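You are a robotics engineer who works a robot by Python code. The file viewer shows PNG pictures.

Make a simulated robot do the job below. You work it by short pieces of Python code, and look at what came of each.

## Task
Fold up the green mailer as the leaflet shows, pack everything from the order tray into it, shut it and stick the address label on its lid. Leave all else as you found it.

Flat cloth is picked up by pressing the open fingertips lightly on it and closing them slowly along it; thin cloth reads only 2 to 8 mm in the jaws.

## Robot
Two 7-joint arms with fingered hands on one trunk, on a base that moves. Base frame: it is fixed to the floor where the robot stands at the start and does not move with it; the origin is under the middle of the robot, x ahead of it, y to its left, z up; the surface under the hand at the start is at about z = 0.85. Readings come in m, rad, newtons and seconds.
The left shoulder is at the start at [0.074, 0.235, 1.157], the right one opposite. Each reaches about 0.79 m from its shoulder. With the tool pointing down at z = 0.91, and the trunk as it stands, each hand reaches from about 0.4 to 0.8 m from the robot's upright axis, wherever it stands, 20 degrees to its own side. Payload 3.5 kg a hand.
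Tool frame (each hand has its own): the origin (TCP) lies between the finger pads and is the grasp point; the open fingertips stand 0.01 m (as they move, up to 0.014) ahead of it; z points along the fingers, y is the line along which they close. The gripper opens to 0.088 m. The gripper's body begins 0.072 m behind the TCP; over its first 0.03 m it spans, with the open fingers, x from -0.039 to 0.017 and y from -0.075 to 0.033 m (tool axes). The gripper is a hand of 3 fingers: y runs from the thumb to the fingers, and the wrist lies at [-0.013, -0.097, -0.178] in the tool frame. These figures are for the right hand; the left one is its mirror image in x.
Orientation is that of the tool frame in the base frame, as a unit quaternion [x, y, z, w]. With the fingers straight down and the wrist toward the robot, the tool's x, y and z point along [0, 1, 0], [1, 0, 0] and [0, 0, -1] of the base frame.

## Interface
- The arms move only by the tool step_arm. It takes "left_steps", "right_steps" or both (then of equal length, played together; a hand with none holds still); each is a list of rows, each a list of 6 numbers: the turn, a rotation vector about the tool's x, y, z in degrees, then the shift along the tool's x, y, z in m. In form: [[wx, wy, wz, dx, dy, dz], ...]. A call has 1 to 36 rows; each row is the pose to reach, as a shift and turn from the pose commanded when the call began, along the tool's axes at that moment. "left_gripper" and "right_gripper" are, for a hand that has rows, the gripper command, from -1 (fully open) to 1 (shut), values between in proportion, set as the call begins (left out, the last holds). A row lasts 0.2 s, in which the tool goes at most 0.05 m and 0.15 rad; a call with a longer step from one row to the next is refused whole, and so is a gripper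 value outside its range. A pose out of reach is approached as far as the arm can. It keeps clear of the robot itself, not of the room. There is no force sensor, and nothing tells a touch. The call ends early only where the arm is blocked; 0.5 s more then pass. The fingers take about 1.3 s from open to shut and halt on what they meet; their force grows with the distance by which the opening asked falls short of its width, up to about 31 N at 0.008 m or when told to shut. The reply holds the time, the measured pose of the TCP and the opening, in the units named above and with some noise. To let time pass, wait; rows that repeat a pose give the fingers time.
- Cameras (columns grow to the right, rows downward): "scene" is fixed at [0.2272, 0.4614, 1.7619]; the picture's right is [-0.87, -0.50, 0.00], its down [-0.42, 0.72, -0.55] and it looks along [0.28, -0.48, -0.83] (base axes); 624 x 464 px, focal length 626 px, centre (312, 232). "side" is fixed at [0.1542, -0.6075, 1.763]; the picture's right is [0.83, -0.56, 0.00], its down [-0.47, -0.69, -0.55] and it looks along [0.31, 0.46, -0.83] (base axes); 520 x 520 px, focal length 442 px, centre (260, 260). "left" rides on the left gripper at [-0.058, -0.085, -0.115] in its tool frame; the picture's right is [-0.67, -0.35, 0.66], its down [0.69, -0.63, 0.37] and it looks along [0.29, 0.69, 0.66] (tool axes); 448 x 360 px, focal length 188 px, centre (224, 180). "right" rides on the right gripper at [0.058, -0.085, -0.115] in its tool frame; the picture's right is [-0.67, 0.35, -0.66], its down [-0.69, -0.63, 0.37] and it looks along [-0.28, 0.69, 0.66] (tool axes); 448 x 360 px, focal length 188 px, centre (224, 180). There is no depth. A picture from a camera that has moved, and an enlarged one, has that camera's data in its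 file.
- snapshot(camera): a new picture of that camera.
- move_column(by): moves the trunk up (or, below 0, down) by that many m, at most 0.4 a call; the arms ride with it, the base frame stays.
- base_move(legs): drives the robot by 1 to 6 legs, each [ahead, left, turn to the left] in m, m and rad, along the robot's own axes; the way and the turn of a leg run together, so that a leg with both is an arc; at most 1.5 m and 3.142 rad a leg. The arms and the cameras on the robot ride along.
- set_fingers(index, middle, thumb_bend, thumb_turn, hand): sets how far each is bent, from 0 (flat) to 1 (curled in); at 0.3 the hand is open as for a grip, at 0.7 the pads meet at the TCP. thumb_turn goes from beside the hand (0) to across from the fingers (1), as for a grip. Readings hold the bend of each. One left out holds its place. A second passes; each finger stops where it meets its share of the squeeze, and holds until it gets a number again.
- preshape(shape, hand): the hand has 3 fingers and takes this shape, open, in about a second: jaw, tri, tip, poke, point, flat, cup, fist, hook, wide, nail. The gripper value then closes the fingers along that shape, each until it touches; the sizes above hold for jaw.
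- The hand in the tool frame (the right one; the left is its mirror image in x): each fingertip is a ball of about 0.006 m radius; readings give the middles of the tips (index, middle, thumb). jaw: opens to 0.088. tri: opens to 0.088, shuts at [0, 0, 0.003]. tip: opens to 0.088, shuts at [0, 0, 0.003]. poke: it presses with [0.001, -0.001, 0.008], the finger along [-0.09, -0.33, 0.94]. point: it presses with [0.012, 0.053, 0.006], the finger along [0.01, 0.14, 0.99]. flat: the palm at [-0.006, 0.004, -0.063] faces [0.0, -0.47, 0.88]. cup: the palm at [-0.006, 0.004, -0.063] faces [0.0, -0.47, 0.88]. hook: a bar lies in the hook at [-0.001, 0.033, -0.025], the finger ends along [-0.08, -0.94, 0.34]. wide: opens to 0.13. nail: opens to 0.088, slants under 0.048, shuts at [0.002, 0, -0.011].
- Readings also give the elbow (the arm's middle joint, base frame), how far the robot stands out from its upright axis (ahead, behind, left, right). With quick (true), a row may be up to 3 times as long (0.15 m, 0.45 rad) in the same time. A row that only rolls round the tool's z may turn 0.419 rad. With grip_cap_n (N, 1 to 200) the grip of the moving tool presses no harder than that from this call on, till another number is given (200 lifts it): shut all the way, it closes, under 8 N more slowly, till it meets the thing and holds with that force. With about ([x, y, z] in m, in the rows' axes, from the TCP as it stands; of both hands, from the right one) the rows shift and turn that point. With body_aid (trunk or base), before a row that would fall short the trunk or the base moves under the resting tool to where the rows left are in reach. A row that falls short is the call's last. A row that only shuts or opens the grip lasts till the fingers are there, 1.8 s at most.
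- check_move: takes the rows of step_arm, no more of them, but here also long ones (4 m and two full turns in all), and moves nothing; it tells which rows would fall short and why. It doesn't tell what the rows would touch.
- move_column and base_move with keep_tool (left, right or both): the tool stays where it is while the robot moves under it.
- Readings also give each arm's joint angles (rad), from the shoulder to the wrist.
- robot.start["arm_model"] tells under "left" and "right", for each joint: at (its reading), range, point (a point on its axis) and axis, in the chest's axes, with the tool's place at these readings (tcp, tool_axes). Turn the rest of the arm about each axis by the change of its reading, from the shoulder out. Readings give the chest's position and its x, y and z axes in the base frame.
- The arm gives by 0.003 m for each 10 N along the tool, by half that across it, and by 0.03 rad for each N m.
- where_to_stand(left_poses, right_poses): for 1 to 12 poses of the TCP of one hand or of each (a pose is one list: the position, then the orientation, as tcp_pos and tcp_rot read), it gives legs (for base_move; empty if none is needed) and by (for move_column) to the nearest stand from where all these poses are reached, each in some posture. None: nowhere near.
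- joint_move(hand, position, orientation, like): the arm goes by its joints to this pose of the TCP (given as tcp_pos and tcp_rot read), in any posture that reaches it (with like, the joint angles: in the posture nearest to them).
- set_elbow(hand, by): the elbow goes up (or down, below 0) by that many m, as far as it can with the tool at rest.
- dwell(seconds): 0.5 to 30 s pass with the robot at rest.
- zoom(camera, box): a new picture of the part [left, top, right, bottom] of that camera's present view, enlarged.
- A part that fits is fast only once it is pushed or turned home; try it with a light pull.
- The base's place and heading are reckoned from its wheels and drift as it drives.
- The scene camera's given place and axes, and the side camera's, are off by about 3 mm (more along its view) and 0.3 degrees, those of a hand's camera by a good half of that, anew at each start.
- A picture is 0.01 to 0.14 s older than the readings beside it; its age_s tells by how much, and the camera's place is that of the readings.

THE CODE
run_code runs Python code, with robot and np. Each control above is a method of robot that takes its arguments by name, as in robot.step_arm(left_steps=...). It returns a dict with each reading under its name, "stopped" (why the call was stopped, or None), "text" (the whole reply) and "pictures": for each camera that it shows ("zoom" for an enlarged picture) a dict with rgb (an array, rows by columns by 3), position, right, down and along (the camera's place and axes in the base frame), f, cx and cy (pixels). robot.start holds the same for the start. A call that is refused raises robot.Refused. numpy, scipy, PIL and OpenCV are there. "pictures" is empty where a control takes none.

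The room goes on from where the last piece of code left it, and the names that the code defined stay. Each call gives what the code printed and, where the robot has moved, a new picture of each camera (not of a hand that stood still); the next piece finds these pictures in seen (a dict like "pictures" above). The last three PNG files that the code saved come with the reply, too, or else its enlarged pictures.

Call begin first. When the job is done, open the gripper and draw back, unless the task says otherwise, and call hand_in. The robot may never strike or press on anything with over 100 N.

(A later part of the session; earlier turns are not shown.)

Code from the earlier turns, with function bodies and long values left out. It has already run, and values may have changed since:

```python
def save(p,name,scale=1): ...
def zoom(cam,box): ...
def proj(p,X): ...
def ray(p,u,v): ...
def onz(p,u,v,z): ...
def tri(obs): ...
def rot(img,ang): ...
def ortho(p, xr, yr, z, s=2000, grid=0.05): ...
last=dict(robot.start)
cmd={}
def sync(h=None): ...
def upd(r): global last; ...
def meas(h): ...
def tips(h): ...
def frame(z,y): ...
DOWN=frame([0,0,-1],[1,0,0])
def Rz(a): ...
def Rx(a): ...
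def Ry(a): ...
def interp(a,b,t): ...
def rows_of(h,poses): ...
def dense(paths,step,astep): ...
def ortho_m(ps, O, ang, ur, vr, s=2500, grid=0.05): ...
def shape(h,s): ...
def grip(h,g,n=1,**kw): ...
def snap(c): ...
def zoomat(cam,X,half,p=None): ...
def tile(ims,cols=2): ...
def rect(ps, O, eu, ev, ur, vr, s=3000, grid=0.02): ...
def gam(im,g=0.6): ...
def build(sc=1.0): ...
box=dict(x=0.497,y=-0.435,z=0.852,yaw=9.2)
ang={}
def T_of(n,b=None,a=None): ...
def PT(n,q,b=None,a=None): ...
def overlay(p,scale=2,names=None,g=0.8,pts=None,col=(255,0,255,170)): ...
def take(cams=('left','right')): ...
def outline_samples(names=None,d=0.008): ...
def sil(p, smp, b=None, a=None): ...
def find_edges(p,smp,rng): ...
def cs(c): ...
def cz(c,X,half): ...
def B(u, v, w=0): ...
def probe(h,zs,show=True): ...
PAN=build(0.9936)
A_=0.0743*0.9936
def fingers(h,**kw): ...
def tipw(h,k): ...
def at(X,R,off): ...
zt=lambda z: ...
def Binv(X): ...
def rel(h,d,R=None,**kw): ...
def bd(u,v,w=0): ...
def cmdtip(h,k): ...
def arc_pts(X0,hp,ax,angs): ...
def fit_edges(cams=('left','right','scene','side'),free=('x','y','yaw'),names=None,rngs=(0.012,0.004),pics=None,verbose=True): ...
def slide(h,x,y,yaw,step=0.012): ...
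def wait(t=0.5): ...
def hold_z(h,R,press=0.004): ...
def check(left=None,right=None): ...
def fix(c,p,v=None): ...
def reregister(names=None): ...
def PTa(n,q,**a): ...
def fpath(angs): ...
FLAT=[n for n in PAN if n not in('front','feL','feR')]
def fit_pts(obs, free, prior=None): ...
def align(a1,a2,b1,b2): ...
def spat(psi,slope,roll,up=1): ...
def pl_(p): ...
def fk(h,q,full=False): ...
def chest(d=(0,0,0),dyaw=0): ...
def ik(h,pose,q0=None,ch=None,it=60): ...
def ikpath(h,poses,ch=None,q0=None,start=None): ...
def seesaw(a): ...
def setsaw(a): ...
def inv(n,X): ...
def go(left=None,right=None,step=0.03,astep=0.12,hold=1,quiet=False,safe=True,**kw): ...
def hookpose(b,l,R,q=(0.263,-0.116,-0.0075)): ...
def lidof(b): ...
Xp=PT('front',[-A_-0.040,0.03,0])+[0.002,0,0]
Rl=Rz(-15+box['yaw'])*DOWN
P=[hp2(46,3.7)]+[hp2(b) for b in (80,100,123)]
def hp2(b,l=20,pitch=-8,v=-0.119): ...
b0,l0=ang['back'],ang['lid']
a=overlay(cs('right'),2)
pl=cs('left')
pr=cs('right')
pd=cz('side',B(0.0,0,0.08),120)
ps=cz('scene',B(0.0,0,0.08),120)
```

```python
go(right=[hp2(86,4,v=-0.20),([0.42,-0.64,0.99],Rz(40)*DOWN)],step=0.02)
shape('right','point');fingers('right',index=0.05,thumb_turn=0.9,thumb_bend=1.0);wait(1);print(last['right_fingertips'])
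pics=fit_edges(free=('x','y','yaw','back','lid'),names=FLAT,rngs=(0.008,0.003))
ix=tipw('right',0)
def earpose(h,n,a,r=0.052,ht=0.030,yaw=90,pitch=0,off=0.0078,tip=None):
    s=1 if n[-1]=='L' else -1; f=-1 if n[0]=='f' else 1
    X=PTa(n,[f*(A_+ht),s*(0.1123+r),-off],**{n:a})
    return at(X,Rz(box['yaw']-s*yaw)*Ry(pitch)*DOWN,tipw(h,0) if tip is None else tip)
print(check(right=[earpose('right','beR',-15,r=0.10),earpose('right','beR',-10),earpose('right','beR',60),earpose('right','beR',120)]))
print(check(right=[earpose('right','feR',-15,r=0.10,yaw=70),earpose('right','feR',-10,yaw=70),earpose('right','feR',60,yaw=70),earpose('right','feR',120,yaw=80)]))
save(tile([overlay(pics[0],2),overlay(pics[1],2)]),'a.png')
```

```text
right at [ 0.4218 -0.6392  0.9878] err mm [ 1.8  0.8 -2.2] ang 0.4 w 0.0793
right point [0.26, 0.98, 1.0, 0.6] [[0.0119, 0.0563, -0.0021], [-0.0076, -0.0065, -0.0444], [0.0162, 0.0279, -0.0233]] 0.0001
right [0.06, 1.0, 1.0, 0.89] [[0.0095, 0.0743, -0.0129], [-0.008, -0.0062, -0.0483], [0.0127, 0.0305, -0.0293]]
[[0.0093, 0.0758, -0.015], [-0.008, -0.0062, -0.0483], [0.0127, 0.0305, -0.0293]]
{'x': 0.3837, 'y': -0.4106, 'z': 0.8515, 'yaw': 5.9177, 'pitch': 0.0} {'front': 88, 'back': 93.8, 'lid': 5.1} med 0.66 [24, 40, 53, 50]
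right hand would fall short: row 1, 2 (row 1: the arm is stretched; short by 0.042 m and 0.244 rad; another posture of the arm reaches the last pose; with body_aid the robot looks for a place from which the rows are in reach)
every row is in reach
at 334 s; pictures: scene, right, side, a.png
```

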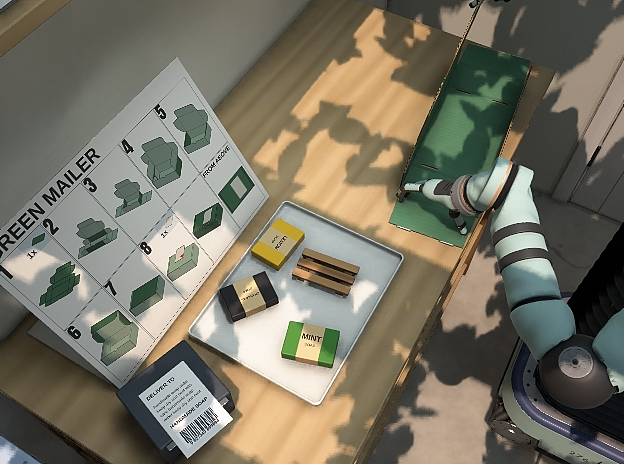

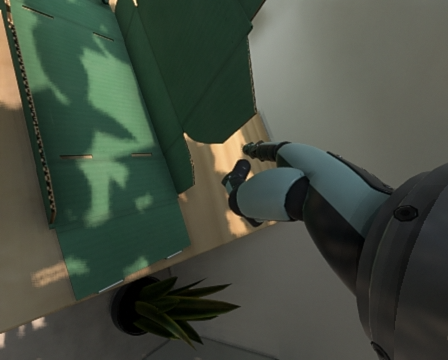

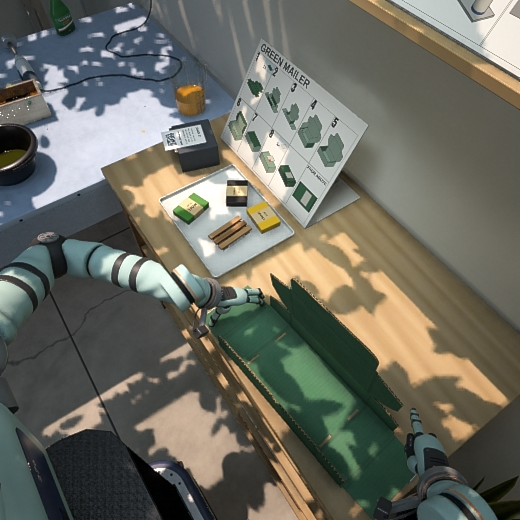

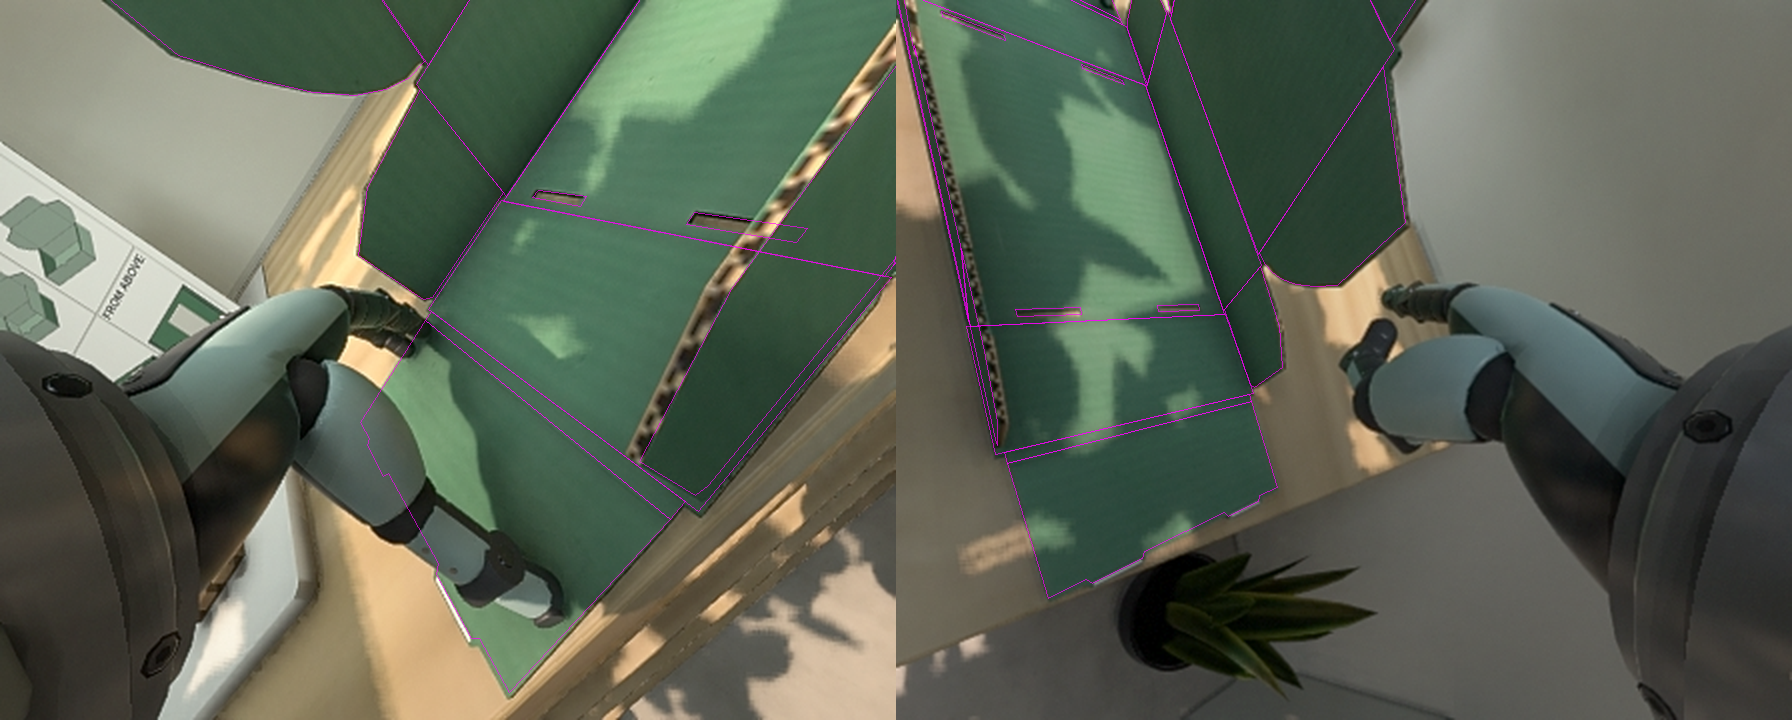

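```python
def up(p,dz): return (p[0]+np.array([0,0,dz]),p[1])
p0=earpose('right','feR',-20,yaw=70)
go(right=[up(p0,0.08),p0],step=0.02)
go(right=[earpose('right','feR',a,yaw=np.interp(a,[0,120],[70,85])) for a in range(-10,121,10)],step=0.01);wait(1)
ang['feR']=118
pl=cs('left');pr=cs('right');print(last['right_fingertips'][0],inv('feR',tips('right')[0]))
a=overlay(pl,2);b=overlay(pr,2)
go(right=[earpose('right','feR',a,yaw=80) for a in range(110,59,-10)],step=0.015)
ang['feR']=88
pl=cs('left');pr=cs('right')
save(tile([a,b,overlay(pl,2),overlay(pr,2)]),'a.png')
```

```text
right at [ 0.2915 -0.6527  0.8651] err mm [ 0.3  1.7 -0.5] ang 0.3 w 0.0327
right at [ 0.3788 -0.5802  0.8686] err mm [ 1.9  0.2 -1.4] ang 0.4 w 0.0461
[-0.0005, 0.0936, -0.047] [-0.1364 -0.1845  0.0037]
right at [ 0.3604 -0.6475  0.8409] err mm [2.4 4.2 5. ] ang 2.4 w 0.0582
at 345 s; pictures: scene, right, side, a.png
```

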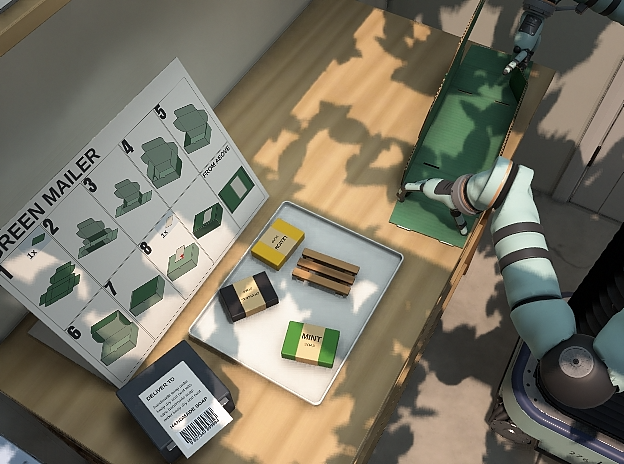

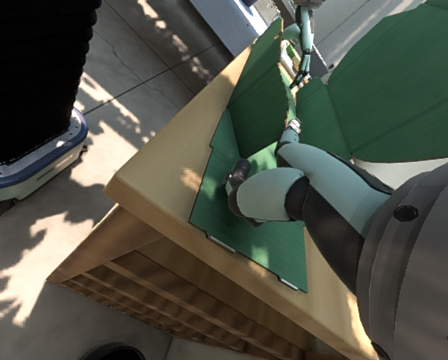

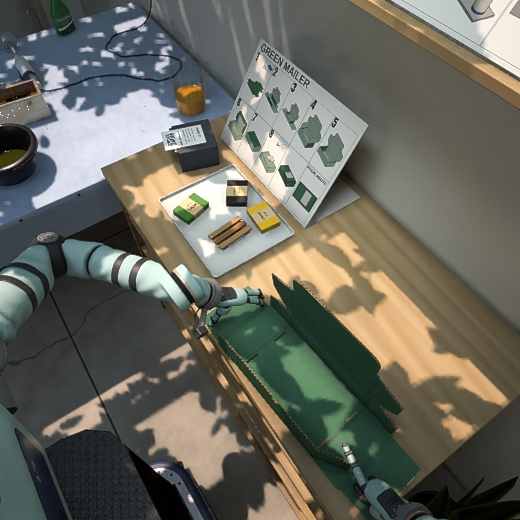

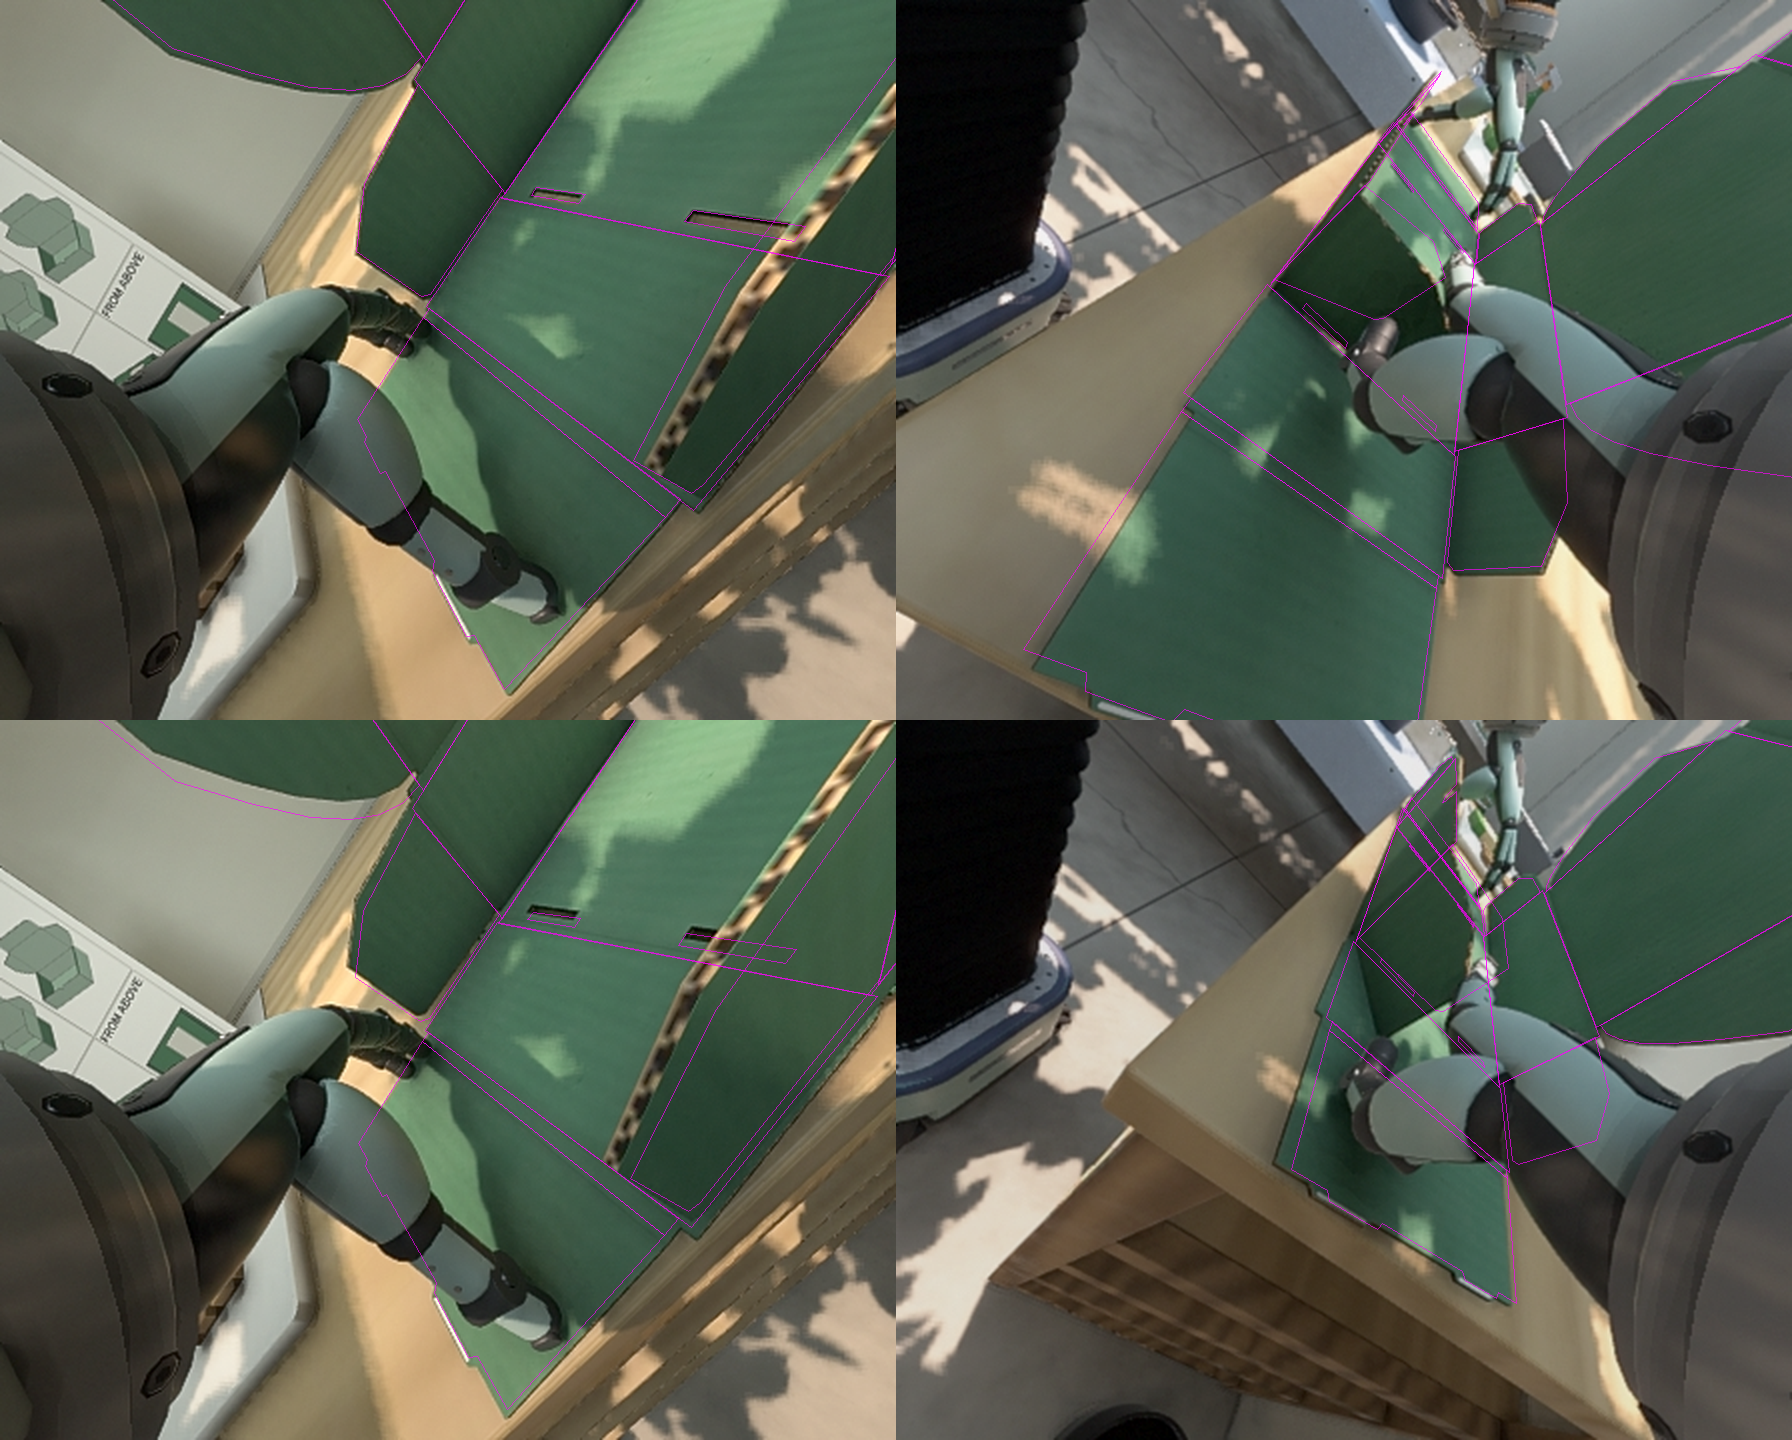

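```python
go(right=[up(cmd['right'],0.04),up(cmd['right'],0.10)],step=0.012)
wait(1);print(last['right_fingertips'],last['right_bend'])
pics=fit_edges(free=('x','y','yaw','back','lid'),names=FLAT,rngs=(0.008,0.003))
pl,pr=pics[:2];pd=cz('side',B(-0.03,-0.12,0.03),60);ps=cz('scene',B(-0.03,-0.12,0.03),60)
save(tile([overlay(pl,2),overlay(pr,2),overlay(ps,1.4),overlay(pd,1.4)]),'a.png')
```

```text
right at [ 0.3583 -0.6508  0.9356] err mm [ 0.3  0.9 -0.3] ang 0.3 w 0.0552
[[0.0002, 0.0946, -0.0499], [-0.008, -0.0062, -0.0483], [0.0127, 0.0305, -0.0293]] [0.0, 1.0, 1.0, 0.89]
{'x': 0.3805, 'y': -0.4115, 'z': 0.8515, 'yaw': 5.265, 'pitch': 0.0} {'front': 88, 'back': 92.4, 'lid': 6.4, 'feR': 88} med 0.72 [25, 31, 53, 56]
at 348 s; pictures: scene, right, side, a.png
```

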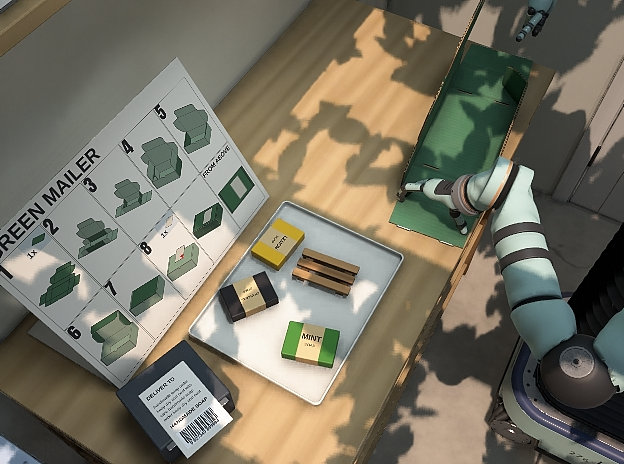

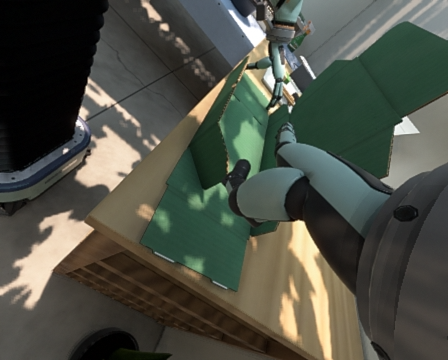

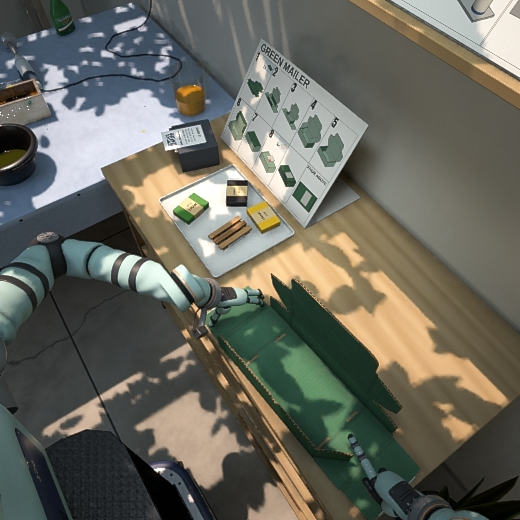

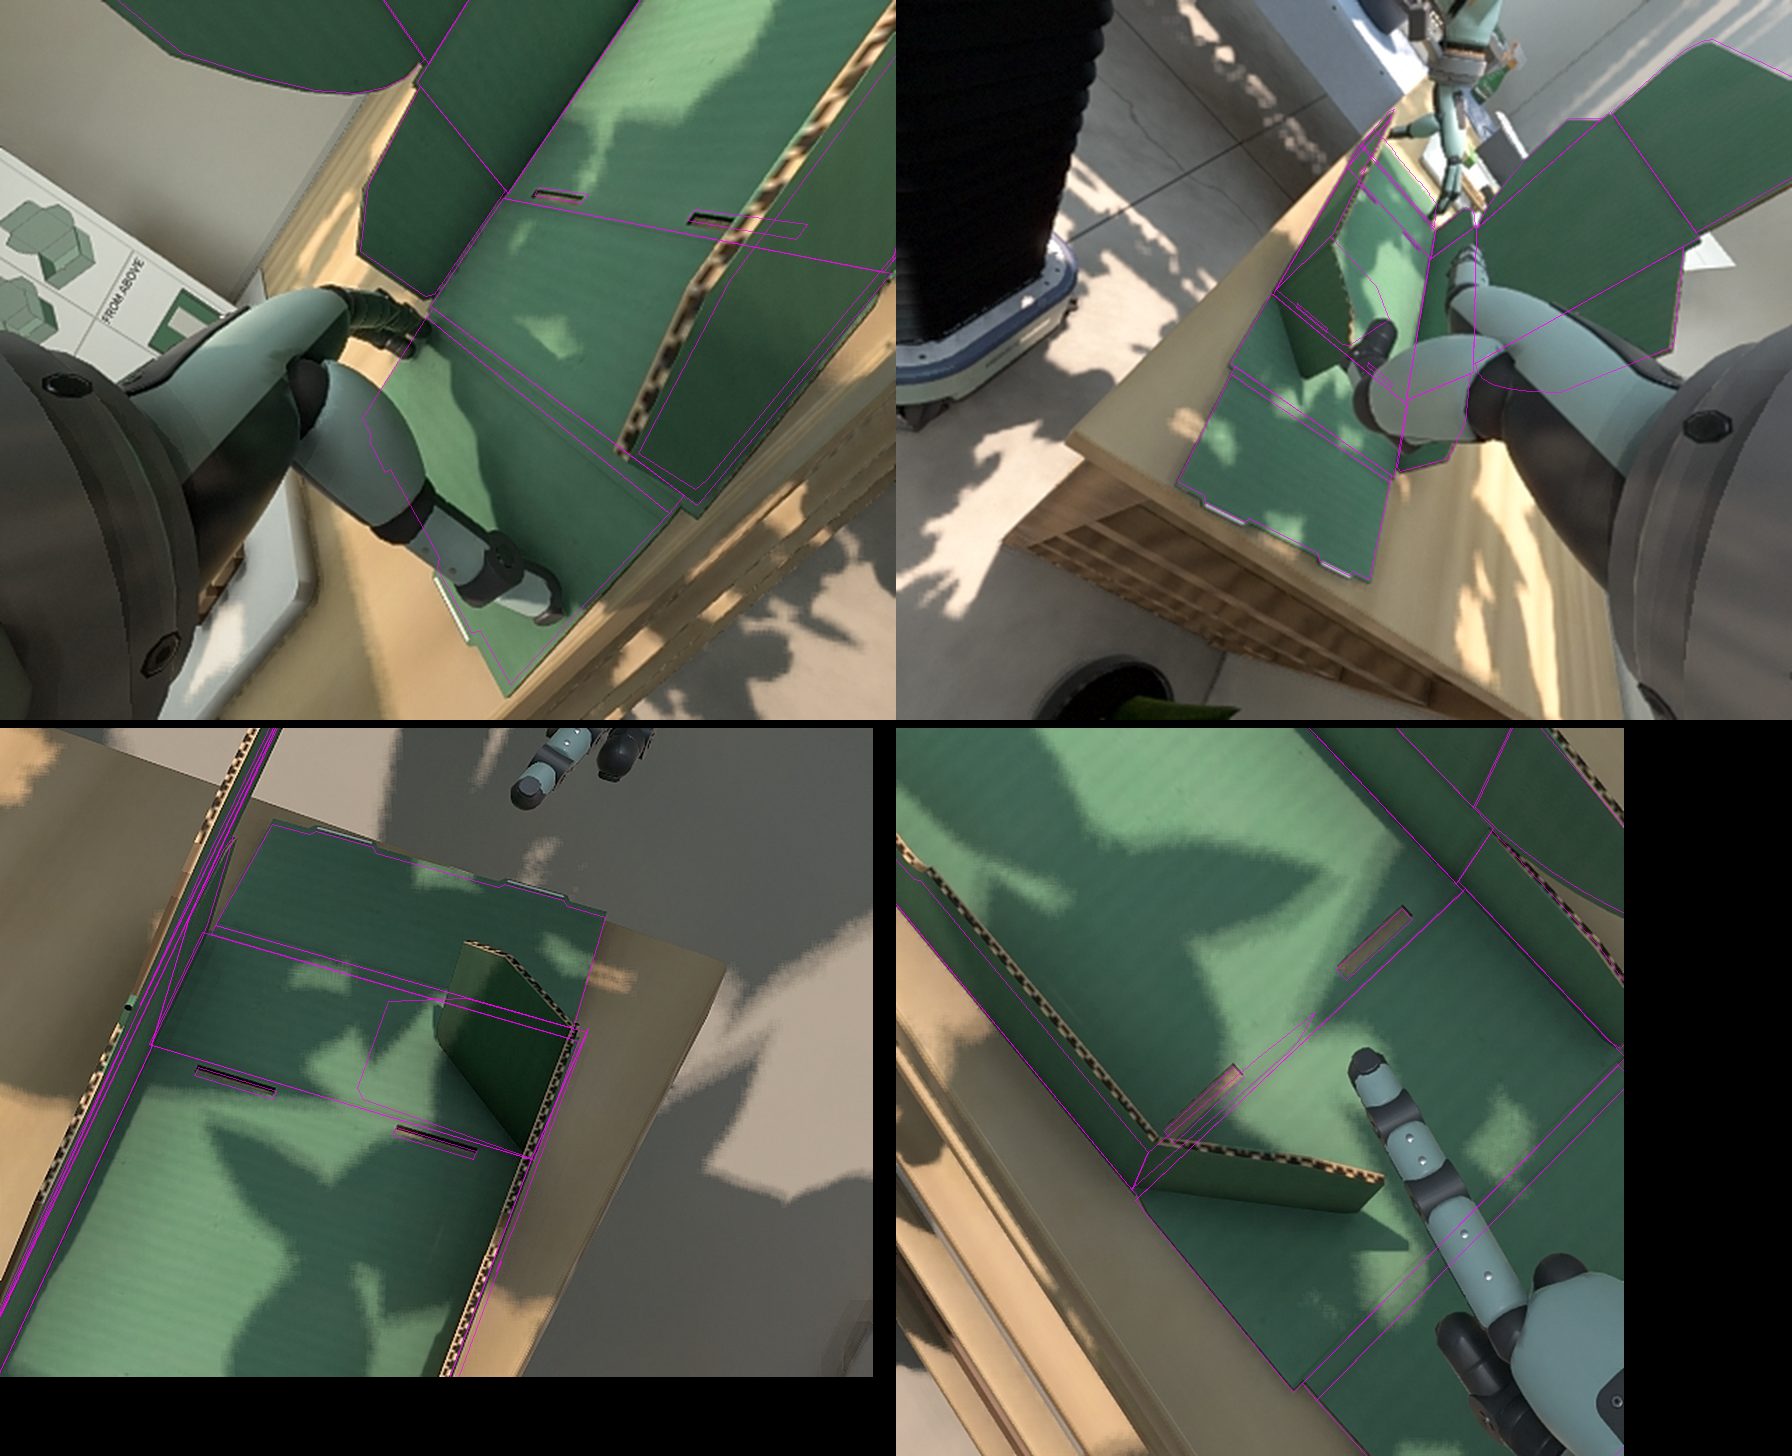

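```python
go(left=[up(cmd['left'],0.03),up(cmd['left'],0.11)],step=0.015)
shape('right','jaw');grip('right',1);shape('left','jaw')
go(right=([0.36,-0.62,0.98],Rz(50)*Ry(-10)*DOWN),left=([0.33,-0.23,0.98],Rz(-35)*Ry(0)*DOWN))
r=upd(robot.base_move(legs=[[0.05,0,0]]));wait(1);sync();print(last['robot x, y, heading'])
ang.update(feR=55,front=90)
SIDES=['sL','sR','iL','iR','pL','pR']
reregister(SIDES)
pics=fit_edges(free=('back','lid'),names=FLAT,rngs=(0.008,0.003))
save(tile([overlay(pics[0],2),overlay(pics[1],2)]),'a.png')
```

```text
left at [ 0.36   -0.1968  0.9572] err mm [-1.2 -0.5  0.2] ang 0.2 w 0.1116
right jaw [0.28, 0.37, 0.33, 0.96] [[0.0051, 0.0529, 0.001], [-0.0087, 0.0424, 0.0042], [0.001, -0.0452, 0.0034]] 0.0788
right grip 1 [0.72, 0.72, 0.75, 1.0] [[0.0054, -0.0028, 0.0014], [-0.0095, -0.0006, 0.0018], [-0.0021, 0.0004, 0.0004]] 0.0
left jaw [0.32, 0.3, 0.35, 0.98] [[-0.0051, 0.0489, 0.0014], [0.0089, 0.0508, 0.0031], [-0.0006, -0.0515, 0.0012]] 0.0795
left at [ 0.3298 -0.2306  0.9812] err mm [-0.2 -0.6  1.2] ang 0.3 w 0.0795
right at [ 0.361  -0.6199  0.9789] err mm [ 1.   0.1 -1.1] ang 0.5 w 0.0
[-0.0978, -0.4068, 0.011]
{'x': 0.3808, 'y': -0.4112, 'z': 0.8515, 'yaw': 5.2287, 'pitch': 0.0} {'front': 90, 'back': 92.4, 'lid': 6.4, 'feR': 55} med 0.35 [26, 25]
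{'x': 0.3789, 'y': -0.4121, 'z': 0.8515, 'yaw': 5.6041, 'pitch': 0.0} {'front': 90, 'back': 92.4, 'lid': 6.4, 'feR': 55} med 0.79 [18, 25]
{'x': 0.3789, 'y': -0.4121, 'z': 0.8515, 'yaw': 5.6041, 'pitch': 0.0} {'front': 90, 'back': 89.7, 'lid': 4.5, 'feR': 55} med 0.65 [38, 47, 66, 71]
at 368 s; pictures: scene, right, left, side, a.png
```

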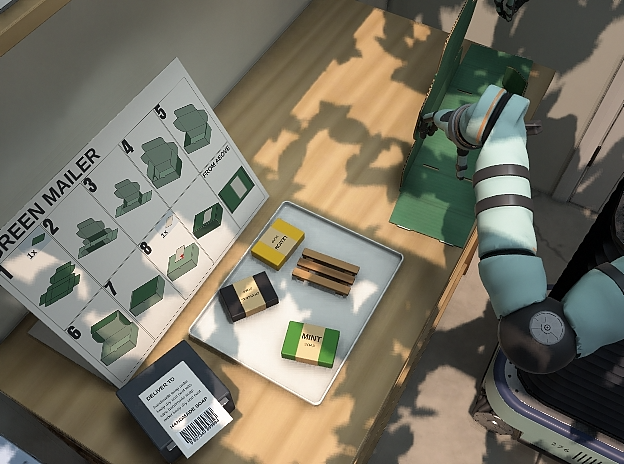

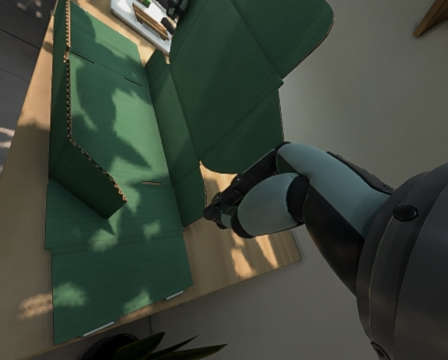

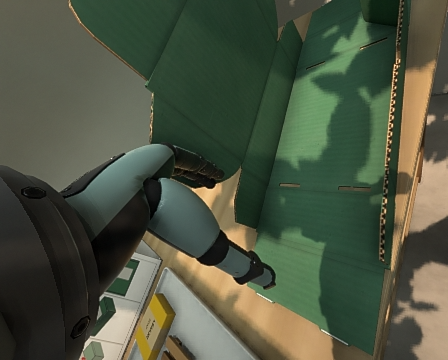

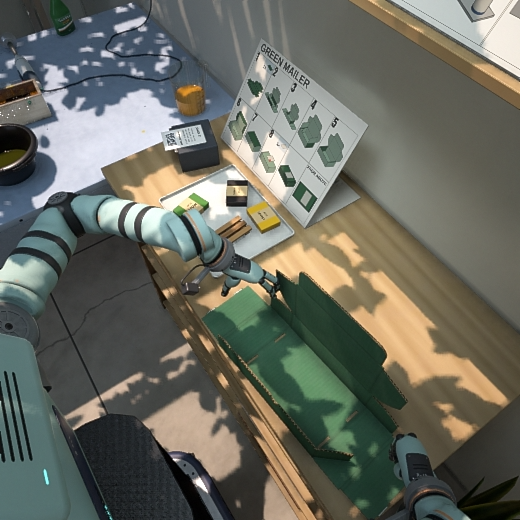

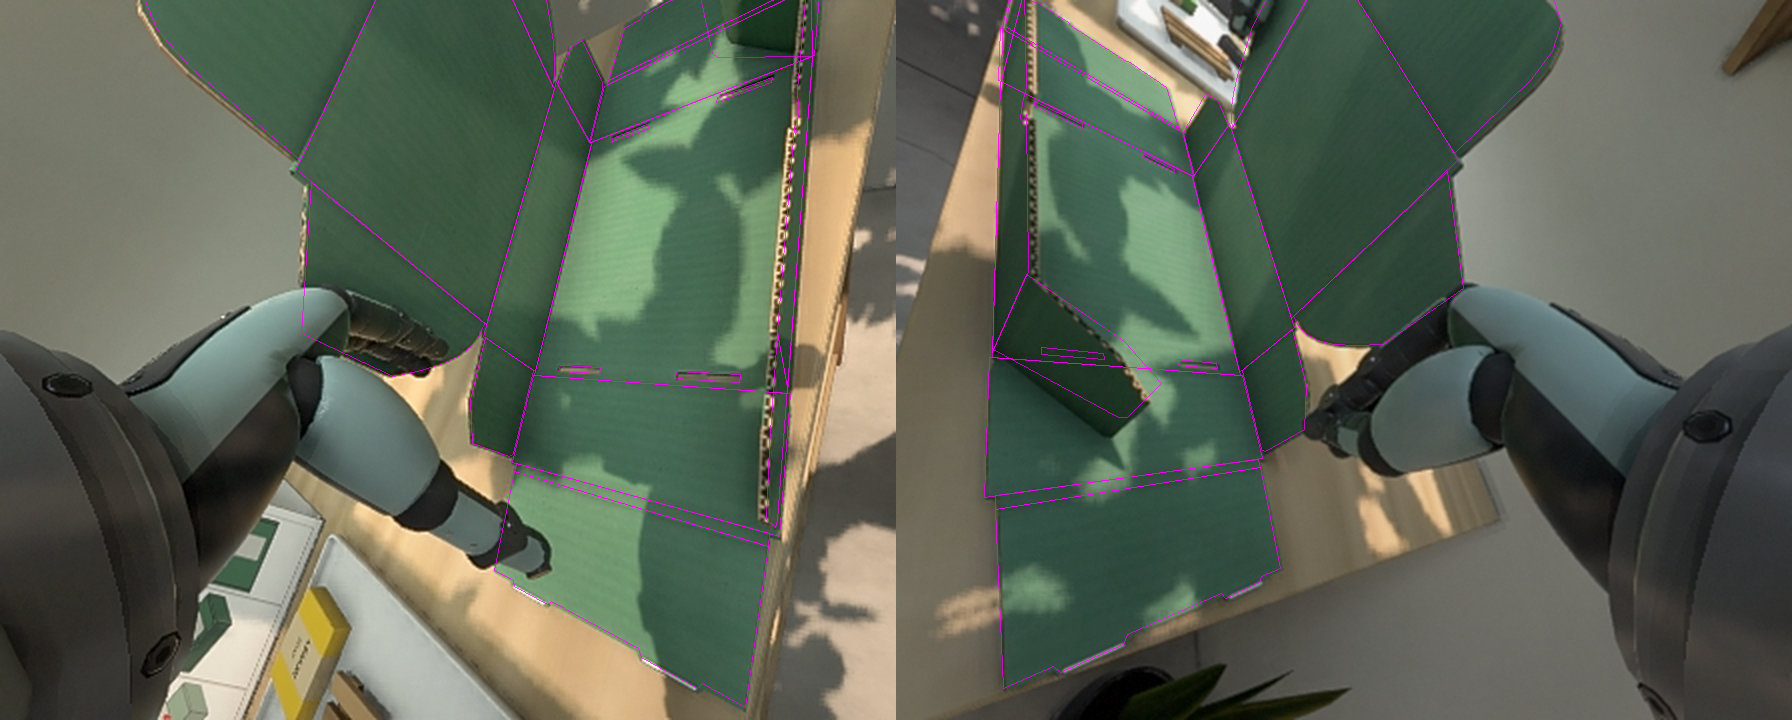

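```python
go(left=(cmd['left'][0]+[-0.04,0.0,0.0],None))
def hand_spheres(h,shp=None):
    S=[]
    def seg(n,a,b,r,k=3):
        for t in np.linspace(0,1,k): S.append((n,np.array(a)*(1-t)+np.array(b)*t,r))
    seg('palm',(7,22,-68),(4,-45,-102),13,6);seg('palm',(-11,22,-68),(-14,-45,-102),13,6)
    S.append(('camera',np.array((58,-85,-115.)),21));seg('camarm',(25,-70,-125),(58,-90,-125),9)
    ax=np.array([0,0.602,0.798]);e1=np.array([1.,0,0]);e2=np.cross(ax,e1)
    for a in np.arange(0,360,30): S.append(('flange',np.array((-13,-57,-125))+30*(e1*np.cos(np.radians(a))+e2*np.sin(np.radians(a))),13))
    S.append(('wrist',np.array((-13,-97,-178.)),60))
    K={'closed':[(0,-24,-40),(0,-13,-11),(0,-6,3),(7,14,-26),(6,6,-6),(5,3,4),(-9,26,-26),(-9,12,-5),(-9,3,4)],
       'open':[(0,-38,-42),(0,-47,-13),(0,-50,1),(7,42,-27),(6,48,-6),(5,49,2),(-9,53,-35),(-9,55,-11),(-9,50,3)],
       'wide':[(0,-45,-50),(0,-60,-24),(0,-71,-12),(7,52,-36),(6,64,-19),(5,70,-12),(-9,60,-44),(-9,70,-22),(-9,71,-11)],
       'nailx':[(0,-38,-46),(0,-45,-16),(0,-29,-11),(8,55,-38),(8,68,-24),(9,76,-16),(-9,58,-38),(-9,74,-20),(-9,84,-11)],
       'hook':[(0,-45,-50),(0,-58,-22),(0,-65,-7),(7,51,-34),(7,42,-15),(7,28,-13),(-9,53,-33),(-9,45,-12),(-9,31,-9)]}
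    if isinstance(shp,str): J=np.array(K[shp],float)
    else: J=np.array(K['closed'],float)*(1-shp/0.088)+np.array(K['open'],float)*shp/0.088
    seg('thenar',(6,-23,-75),J[0]+[0,0,-10],13);S.append(('thenar',J[0],9));seg('thumb',J[0],J[1],7);seg('thumb',J[1]*0.5+J[2]*0.5,J[1],6.5,2);S.append(('thumbtip',J[2],6.3))
    for n,m,j in(('index',(8,27,-65),3),('middle',(-10,28,-65),6)):
        seg(n,m,J[j],6.5,4);seg(n,J[j],J[j+1],6);S.append((n+'tip',J[j+2],6))
    P=np.array([s[1] for s in S])/1000
    if h=='left':P[:,0]*=-1
    return [s[0] for s in S],P,np.array([s[2] for s in S])/1000
def polydist(Q,poly):
    a=poly;b=np.roll(poly,-1,0);d=b-a
    t=np.clip(((Q[:,None]-a)*d).sum(-1)/np.maximum((d*d).sum(-1),1e-12),0,1)
    D=np.linalg.norm(Q[:,None]-(a+t[...,None]*d),axis=-1).min(1)
    y=Q[:,None,1];x=Q[:,None,0]
    with np.errstate(all='ignore'): cr=((a[:,1]>y)!=(b[:,1]>y))&(x<a[:,0]+(y-a[:,1])*d[:,0]/d[:,1])
    return np.where(cr.sum(1)%2==1,0,D)
def clear(h,pose,shp,a=None,lim=0.006,b=None,skip=()):
    N,P,r=hand_spheres(h,shp);X=pose[0]+pose[1].apply(P);out={}
    for n,p in PAN.items():
        if n.startswith('slot') or n in skip: continue
        R,t=T_of(n,b,{**ang,**(a or {})});Q=R.inv().apply(X-t)
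        d=np.hypot(polydist(Q[:,:2],p['poly'][:,:2]),Q[:,2])-r-0.0015
        for k in np.where(d<lim)[0]: out[(N[k],n)]=min(out.get((N[k],n),9),d[k])
    for k in np.where((X[:,2]-r<0.85+lim)&(X[:,0]>0.287-r)&(X[:,1]>-0.675-r))[0]: out[(N[k],'table')]=min(out.get((N[k],'table'),9),X[k,2]-r[k]-0.85)
    return ' '.join('%s-%s:%.0f'%(k[0],k[1],v*1000) for k,v in out.items())
def handhand(pl,sl,pr,sr):
    N1,P1,r1=hand_spheres('left',sl);N2,P2,r2=hand_spheres('right',sr)
    D=np.linalg.norm((pl[0]+pl[1].apply(P1))[:,None]-(pr[0]+pr[1].apply(P2))[None],axis=-1)-r1[:,None]-r2[None]
    i,j=np.unravel_index(D.argmin(),D.shape);return '%s/%s %.0f mm'%(N1[i],N2[j],D.min()*1000)
pics=fit_edges(free=('back','lid'),names=FLAT,rngs=(0.008,0.003))
TIPC=np.array([0,0,0.004])
ang['feR']=46
Rl=Ry(-6)*Rz(-84+box['yaw'])*DOWN
HP=(np.r_[B(-0.005,0.03)[:2],0.847],Rl)
print('hold',clear('left',HP,'wide'))
def ep(h,n,a,yaw=90,pitch=-35,r=0.052,ht=0.030,off=0.009): return earpose(h,n,a,r,ht,yaw,pitch,off,TIPC)
for n,y in(('feR',75),('beR',90)):
    for a in (0,30,60,90,120):
        p=ep('right',n,a,y);print(n,a,clear('right',p,0.0,{n:a}),handhand(HP,'wide',p,0.0))
print(check(right=[up(ep('right','feR',35,75),0.06),ep('right','feR',35,75),ep('right','feR',120,85)]))
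print(check(right=[ep('right','beR',-15,90,r=0.095),ep('right','beR',-15,90),ep('right','beR',60,85),ep('right','beR',120,90)]))
```

```text
left at [ 0.3399 -0.2297  0.9795] err mm [ 2.2  0.4 -0.8] ang 0.0 w 0.0795
{'x': 0.3789, 'y': -0.4121, 'z': 0.8515, 'yaw': 5.6041, 'pitch': 0.0} {'front': 90, 'back': 89.0, 'lid': 5.4, 'feR': 55} med 0.62 [28, 46, 78, 76]
hold thumb-base:4 thumbtip-base:-2 indextip-base:1 middletip-base:1 thumbtip-table:1 indextip-table:4 middletip-table:4
feR 0 thumb-feR:4 thumbtip-feR:3 indextip-feR:6 middle-feR:-7 middletip-feR:-7 indextip/middletip 132 mm
feR 30 thumbtip-feR:5 indextip-feR:3 middle-feR:-7 middletip-feR:-7 indextip/middletip 119 mm
feR 60 index-feR:4 indextip-feR:0 middle-feR:-5 middletip-feR:-3 indextip/indextip 98 mm
feR 90 index-feR:1 indextip-feR:-2 middle-feR:-1 middletip-feR:1 indextip/indextip 72 mm
feR 120 thumbtip-feR:5 index-feR:-2 indextip-feR:-4 middle-feR:5 indextip/middletip 48 mm
beR 0 thumb-beR:1 thumbtip-beR:1 index-beR:-5 indextip-beR:-4 middletip/indextip 130 mm
beR 30 thumbtip-beR:4 index-beR:-3 indextip-beR:-4 middle/indextip 117 mm
beR 60 thumbtip-beR:6 index-beR:-1 indextip-beR:-3 middle-beR:2 middletip-beR:4 middle/indextip 96 mm
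beR 90 index-beR:2 indextip-beR:-1 middle-beR:-3 middletip-beR:-1 middle/indextip 70 mm
beR 120 thumbtip-beR:6 index-beR:5 indextip-beR:2 middle-beR:-7 middletip-beR:-5 middle/indextip 44 mm
every row is in reach
right hand would fall short: row 1 (row 1: the arm is stretched; short by 0.007 m and 0.052 rad; another posture of the arm reaches the last pose; with body_aid the robot looks for a place from which the rows are in reach)
at 375 s; pictures: scene, left, side
```

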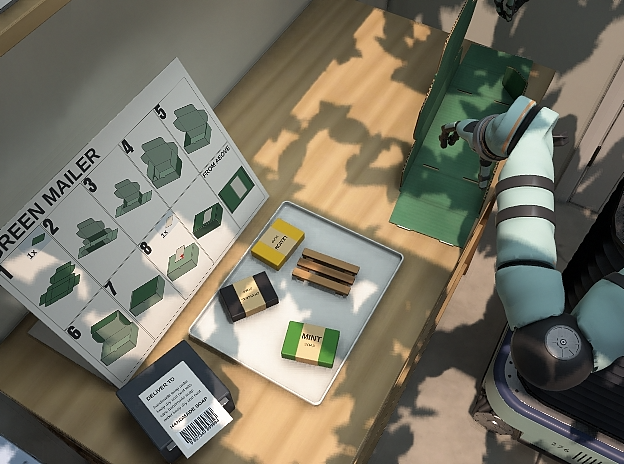

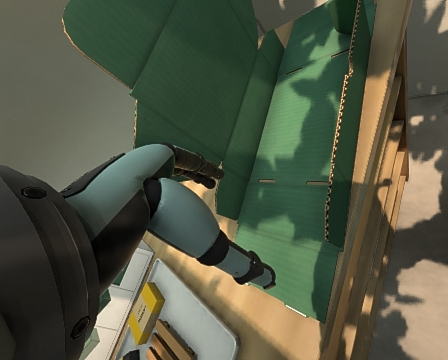

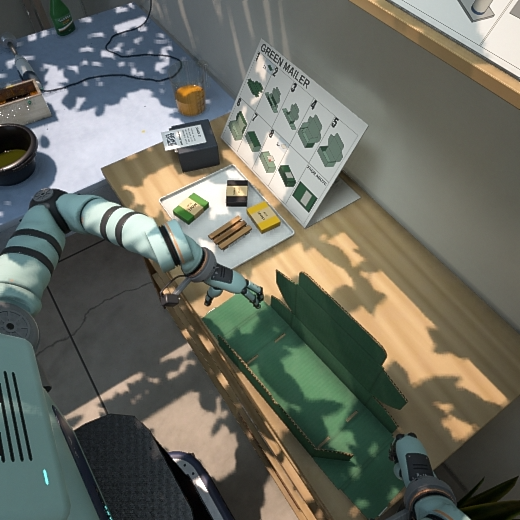

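```python
def pclear(h,wps,shp,lim=0.006,skip=(),start=None):
    cur=start or cmd[h];msgs=[]
    for i,w in enumerate(wps):
        w=(np.array(w[0],float),cur[1] if w[1] is None else w[1])
        for t in np.linspace(0.125,1,8):
            m=clear(h,interp(cur,w,t),shp,lim=lim,skip=skip)
            if m: msgs.append('  wp%d t=%.2f %s'%(i,t,m))
        cur=w
    print(h,'path clear' if not msgs else 'near:\n'+'\n'.join(msgs[:14]));return not msgs
def hold_base(h,v,u=-0.005,press=0.007,dyaw=84):
    s=1 if h=='left' else -1
    R=Rz(box['yaw'])*Ry(-6)*Rz(-s*dyaw)*DOWN
    W=[(B(u-0.03,v+s*0.08,0.13),R),(B(u-0.005,v,0.10),R),(B(u,v,0.025),R)]
    if last[h+'_shape']!='wide': shape(h,'wide')
    if not pclear(h,W,'wide',lim=0.003): raise RuntimeError('not clear')
    go(**{h:W},quiet=True);wait(0.5)
    go(**{h:([*B(u,v)[:2],hold_z(h,R,press)],R)},step=0.008)
hold_base('left',0.03)
def ep(h,n,a,yaw=90,pitch=-35,r=0.052,ht=0.030,off=0.013): return earpose(h,n,a,r,ht,yaw,pitch,off,TIPC)
W=[up(ep('right','feR',25,75),0.07),ep('right','feR',25,75)]
if pclear('right',W,0.0):
    go(right=W,step=0.02)
    go(right=[ep('right','feR',a,np.interp(a,[60,120],[75,88])) for a in range(32,123,10)],step=0.01);wait(1)
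    ang['feR']=122
    pl=cs('left');pr=cs('right');print(last['right_fingertips'])
    a=overlay(pl,2);b=overlay(pr,2)
    go(right=[ep('right','feR',a,82) for a in range(110,59,-10)],step=0.015)
    ang['feR']=90
    pl=cs('left');pr=cs('right')
    save(tile([a,b,overlay(pl,2),overlay(pr,2)]),'a.png')
```

```text
left wide [0.14, 0.16, 0.0, 1.0] [[-0.0053, 0.0707, -0.0125], [0.0098, 0.0687, -0.0101], [-0.0011, -0.07, -0.0119]] 0.1293
left path clear
left at [ 0.3699 -0.3841  0.8445] err mm [-1.1 -1.4  3.9] ang 0.4 w 0.13
right path clear
right at [ 0.3312 -0.5861  0.8858] err mm [-0.1 -1.4  1. ] ang 0.2 w 0.0
right at [ 0.3652 -0.5136  0.8849] err mm [-0.4 -1.7  0.1] ang 0.2 w 0.0
[[0.0052, -0.0028, 0.0008], [-0.0095, -0.0006, 0.0018], [-0.0031, 0.0013, -0.0003]]
right at [ 0.3589 -0.5682  0.8851] err mm [ 0.6 -1.6  0.3] ang 0.3 w 0.0
at 391 s; pictures: scene, right, left, side, a.png
```

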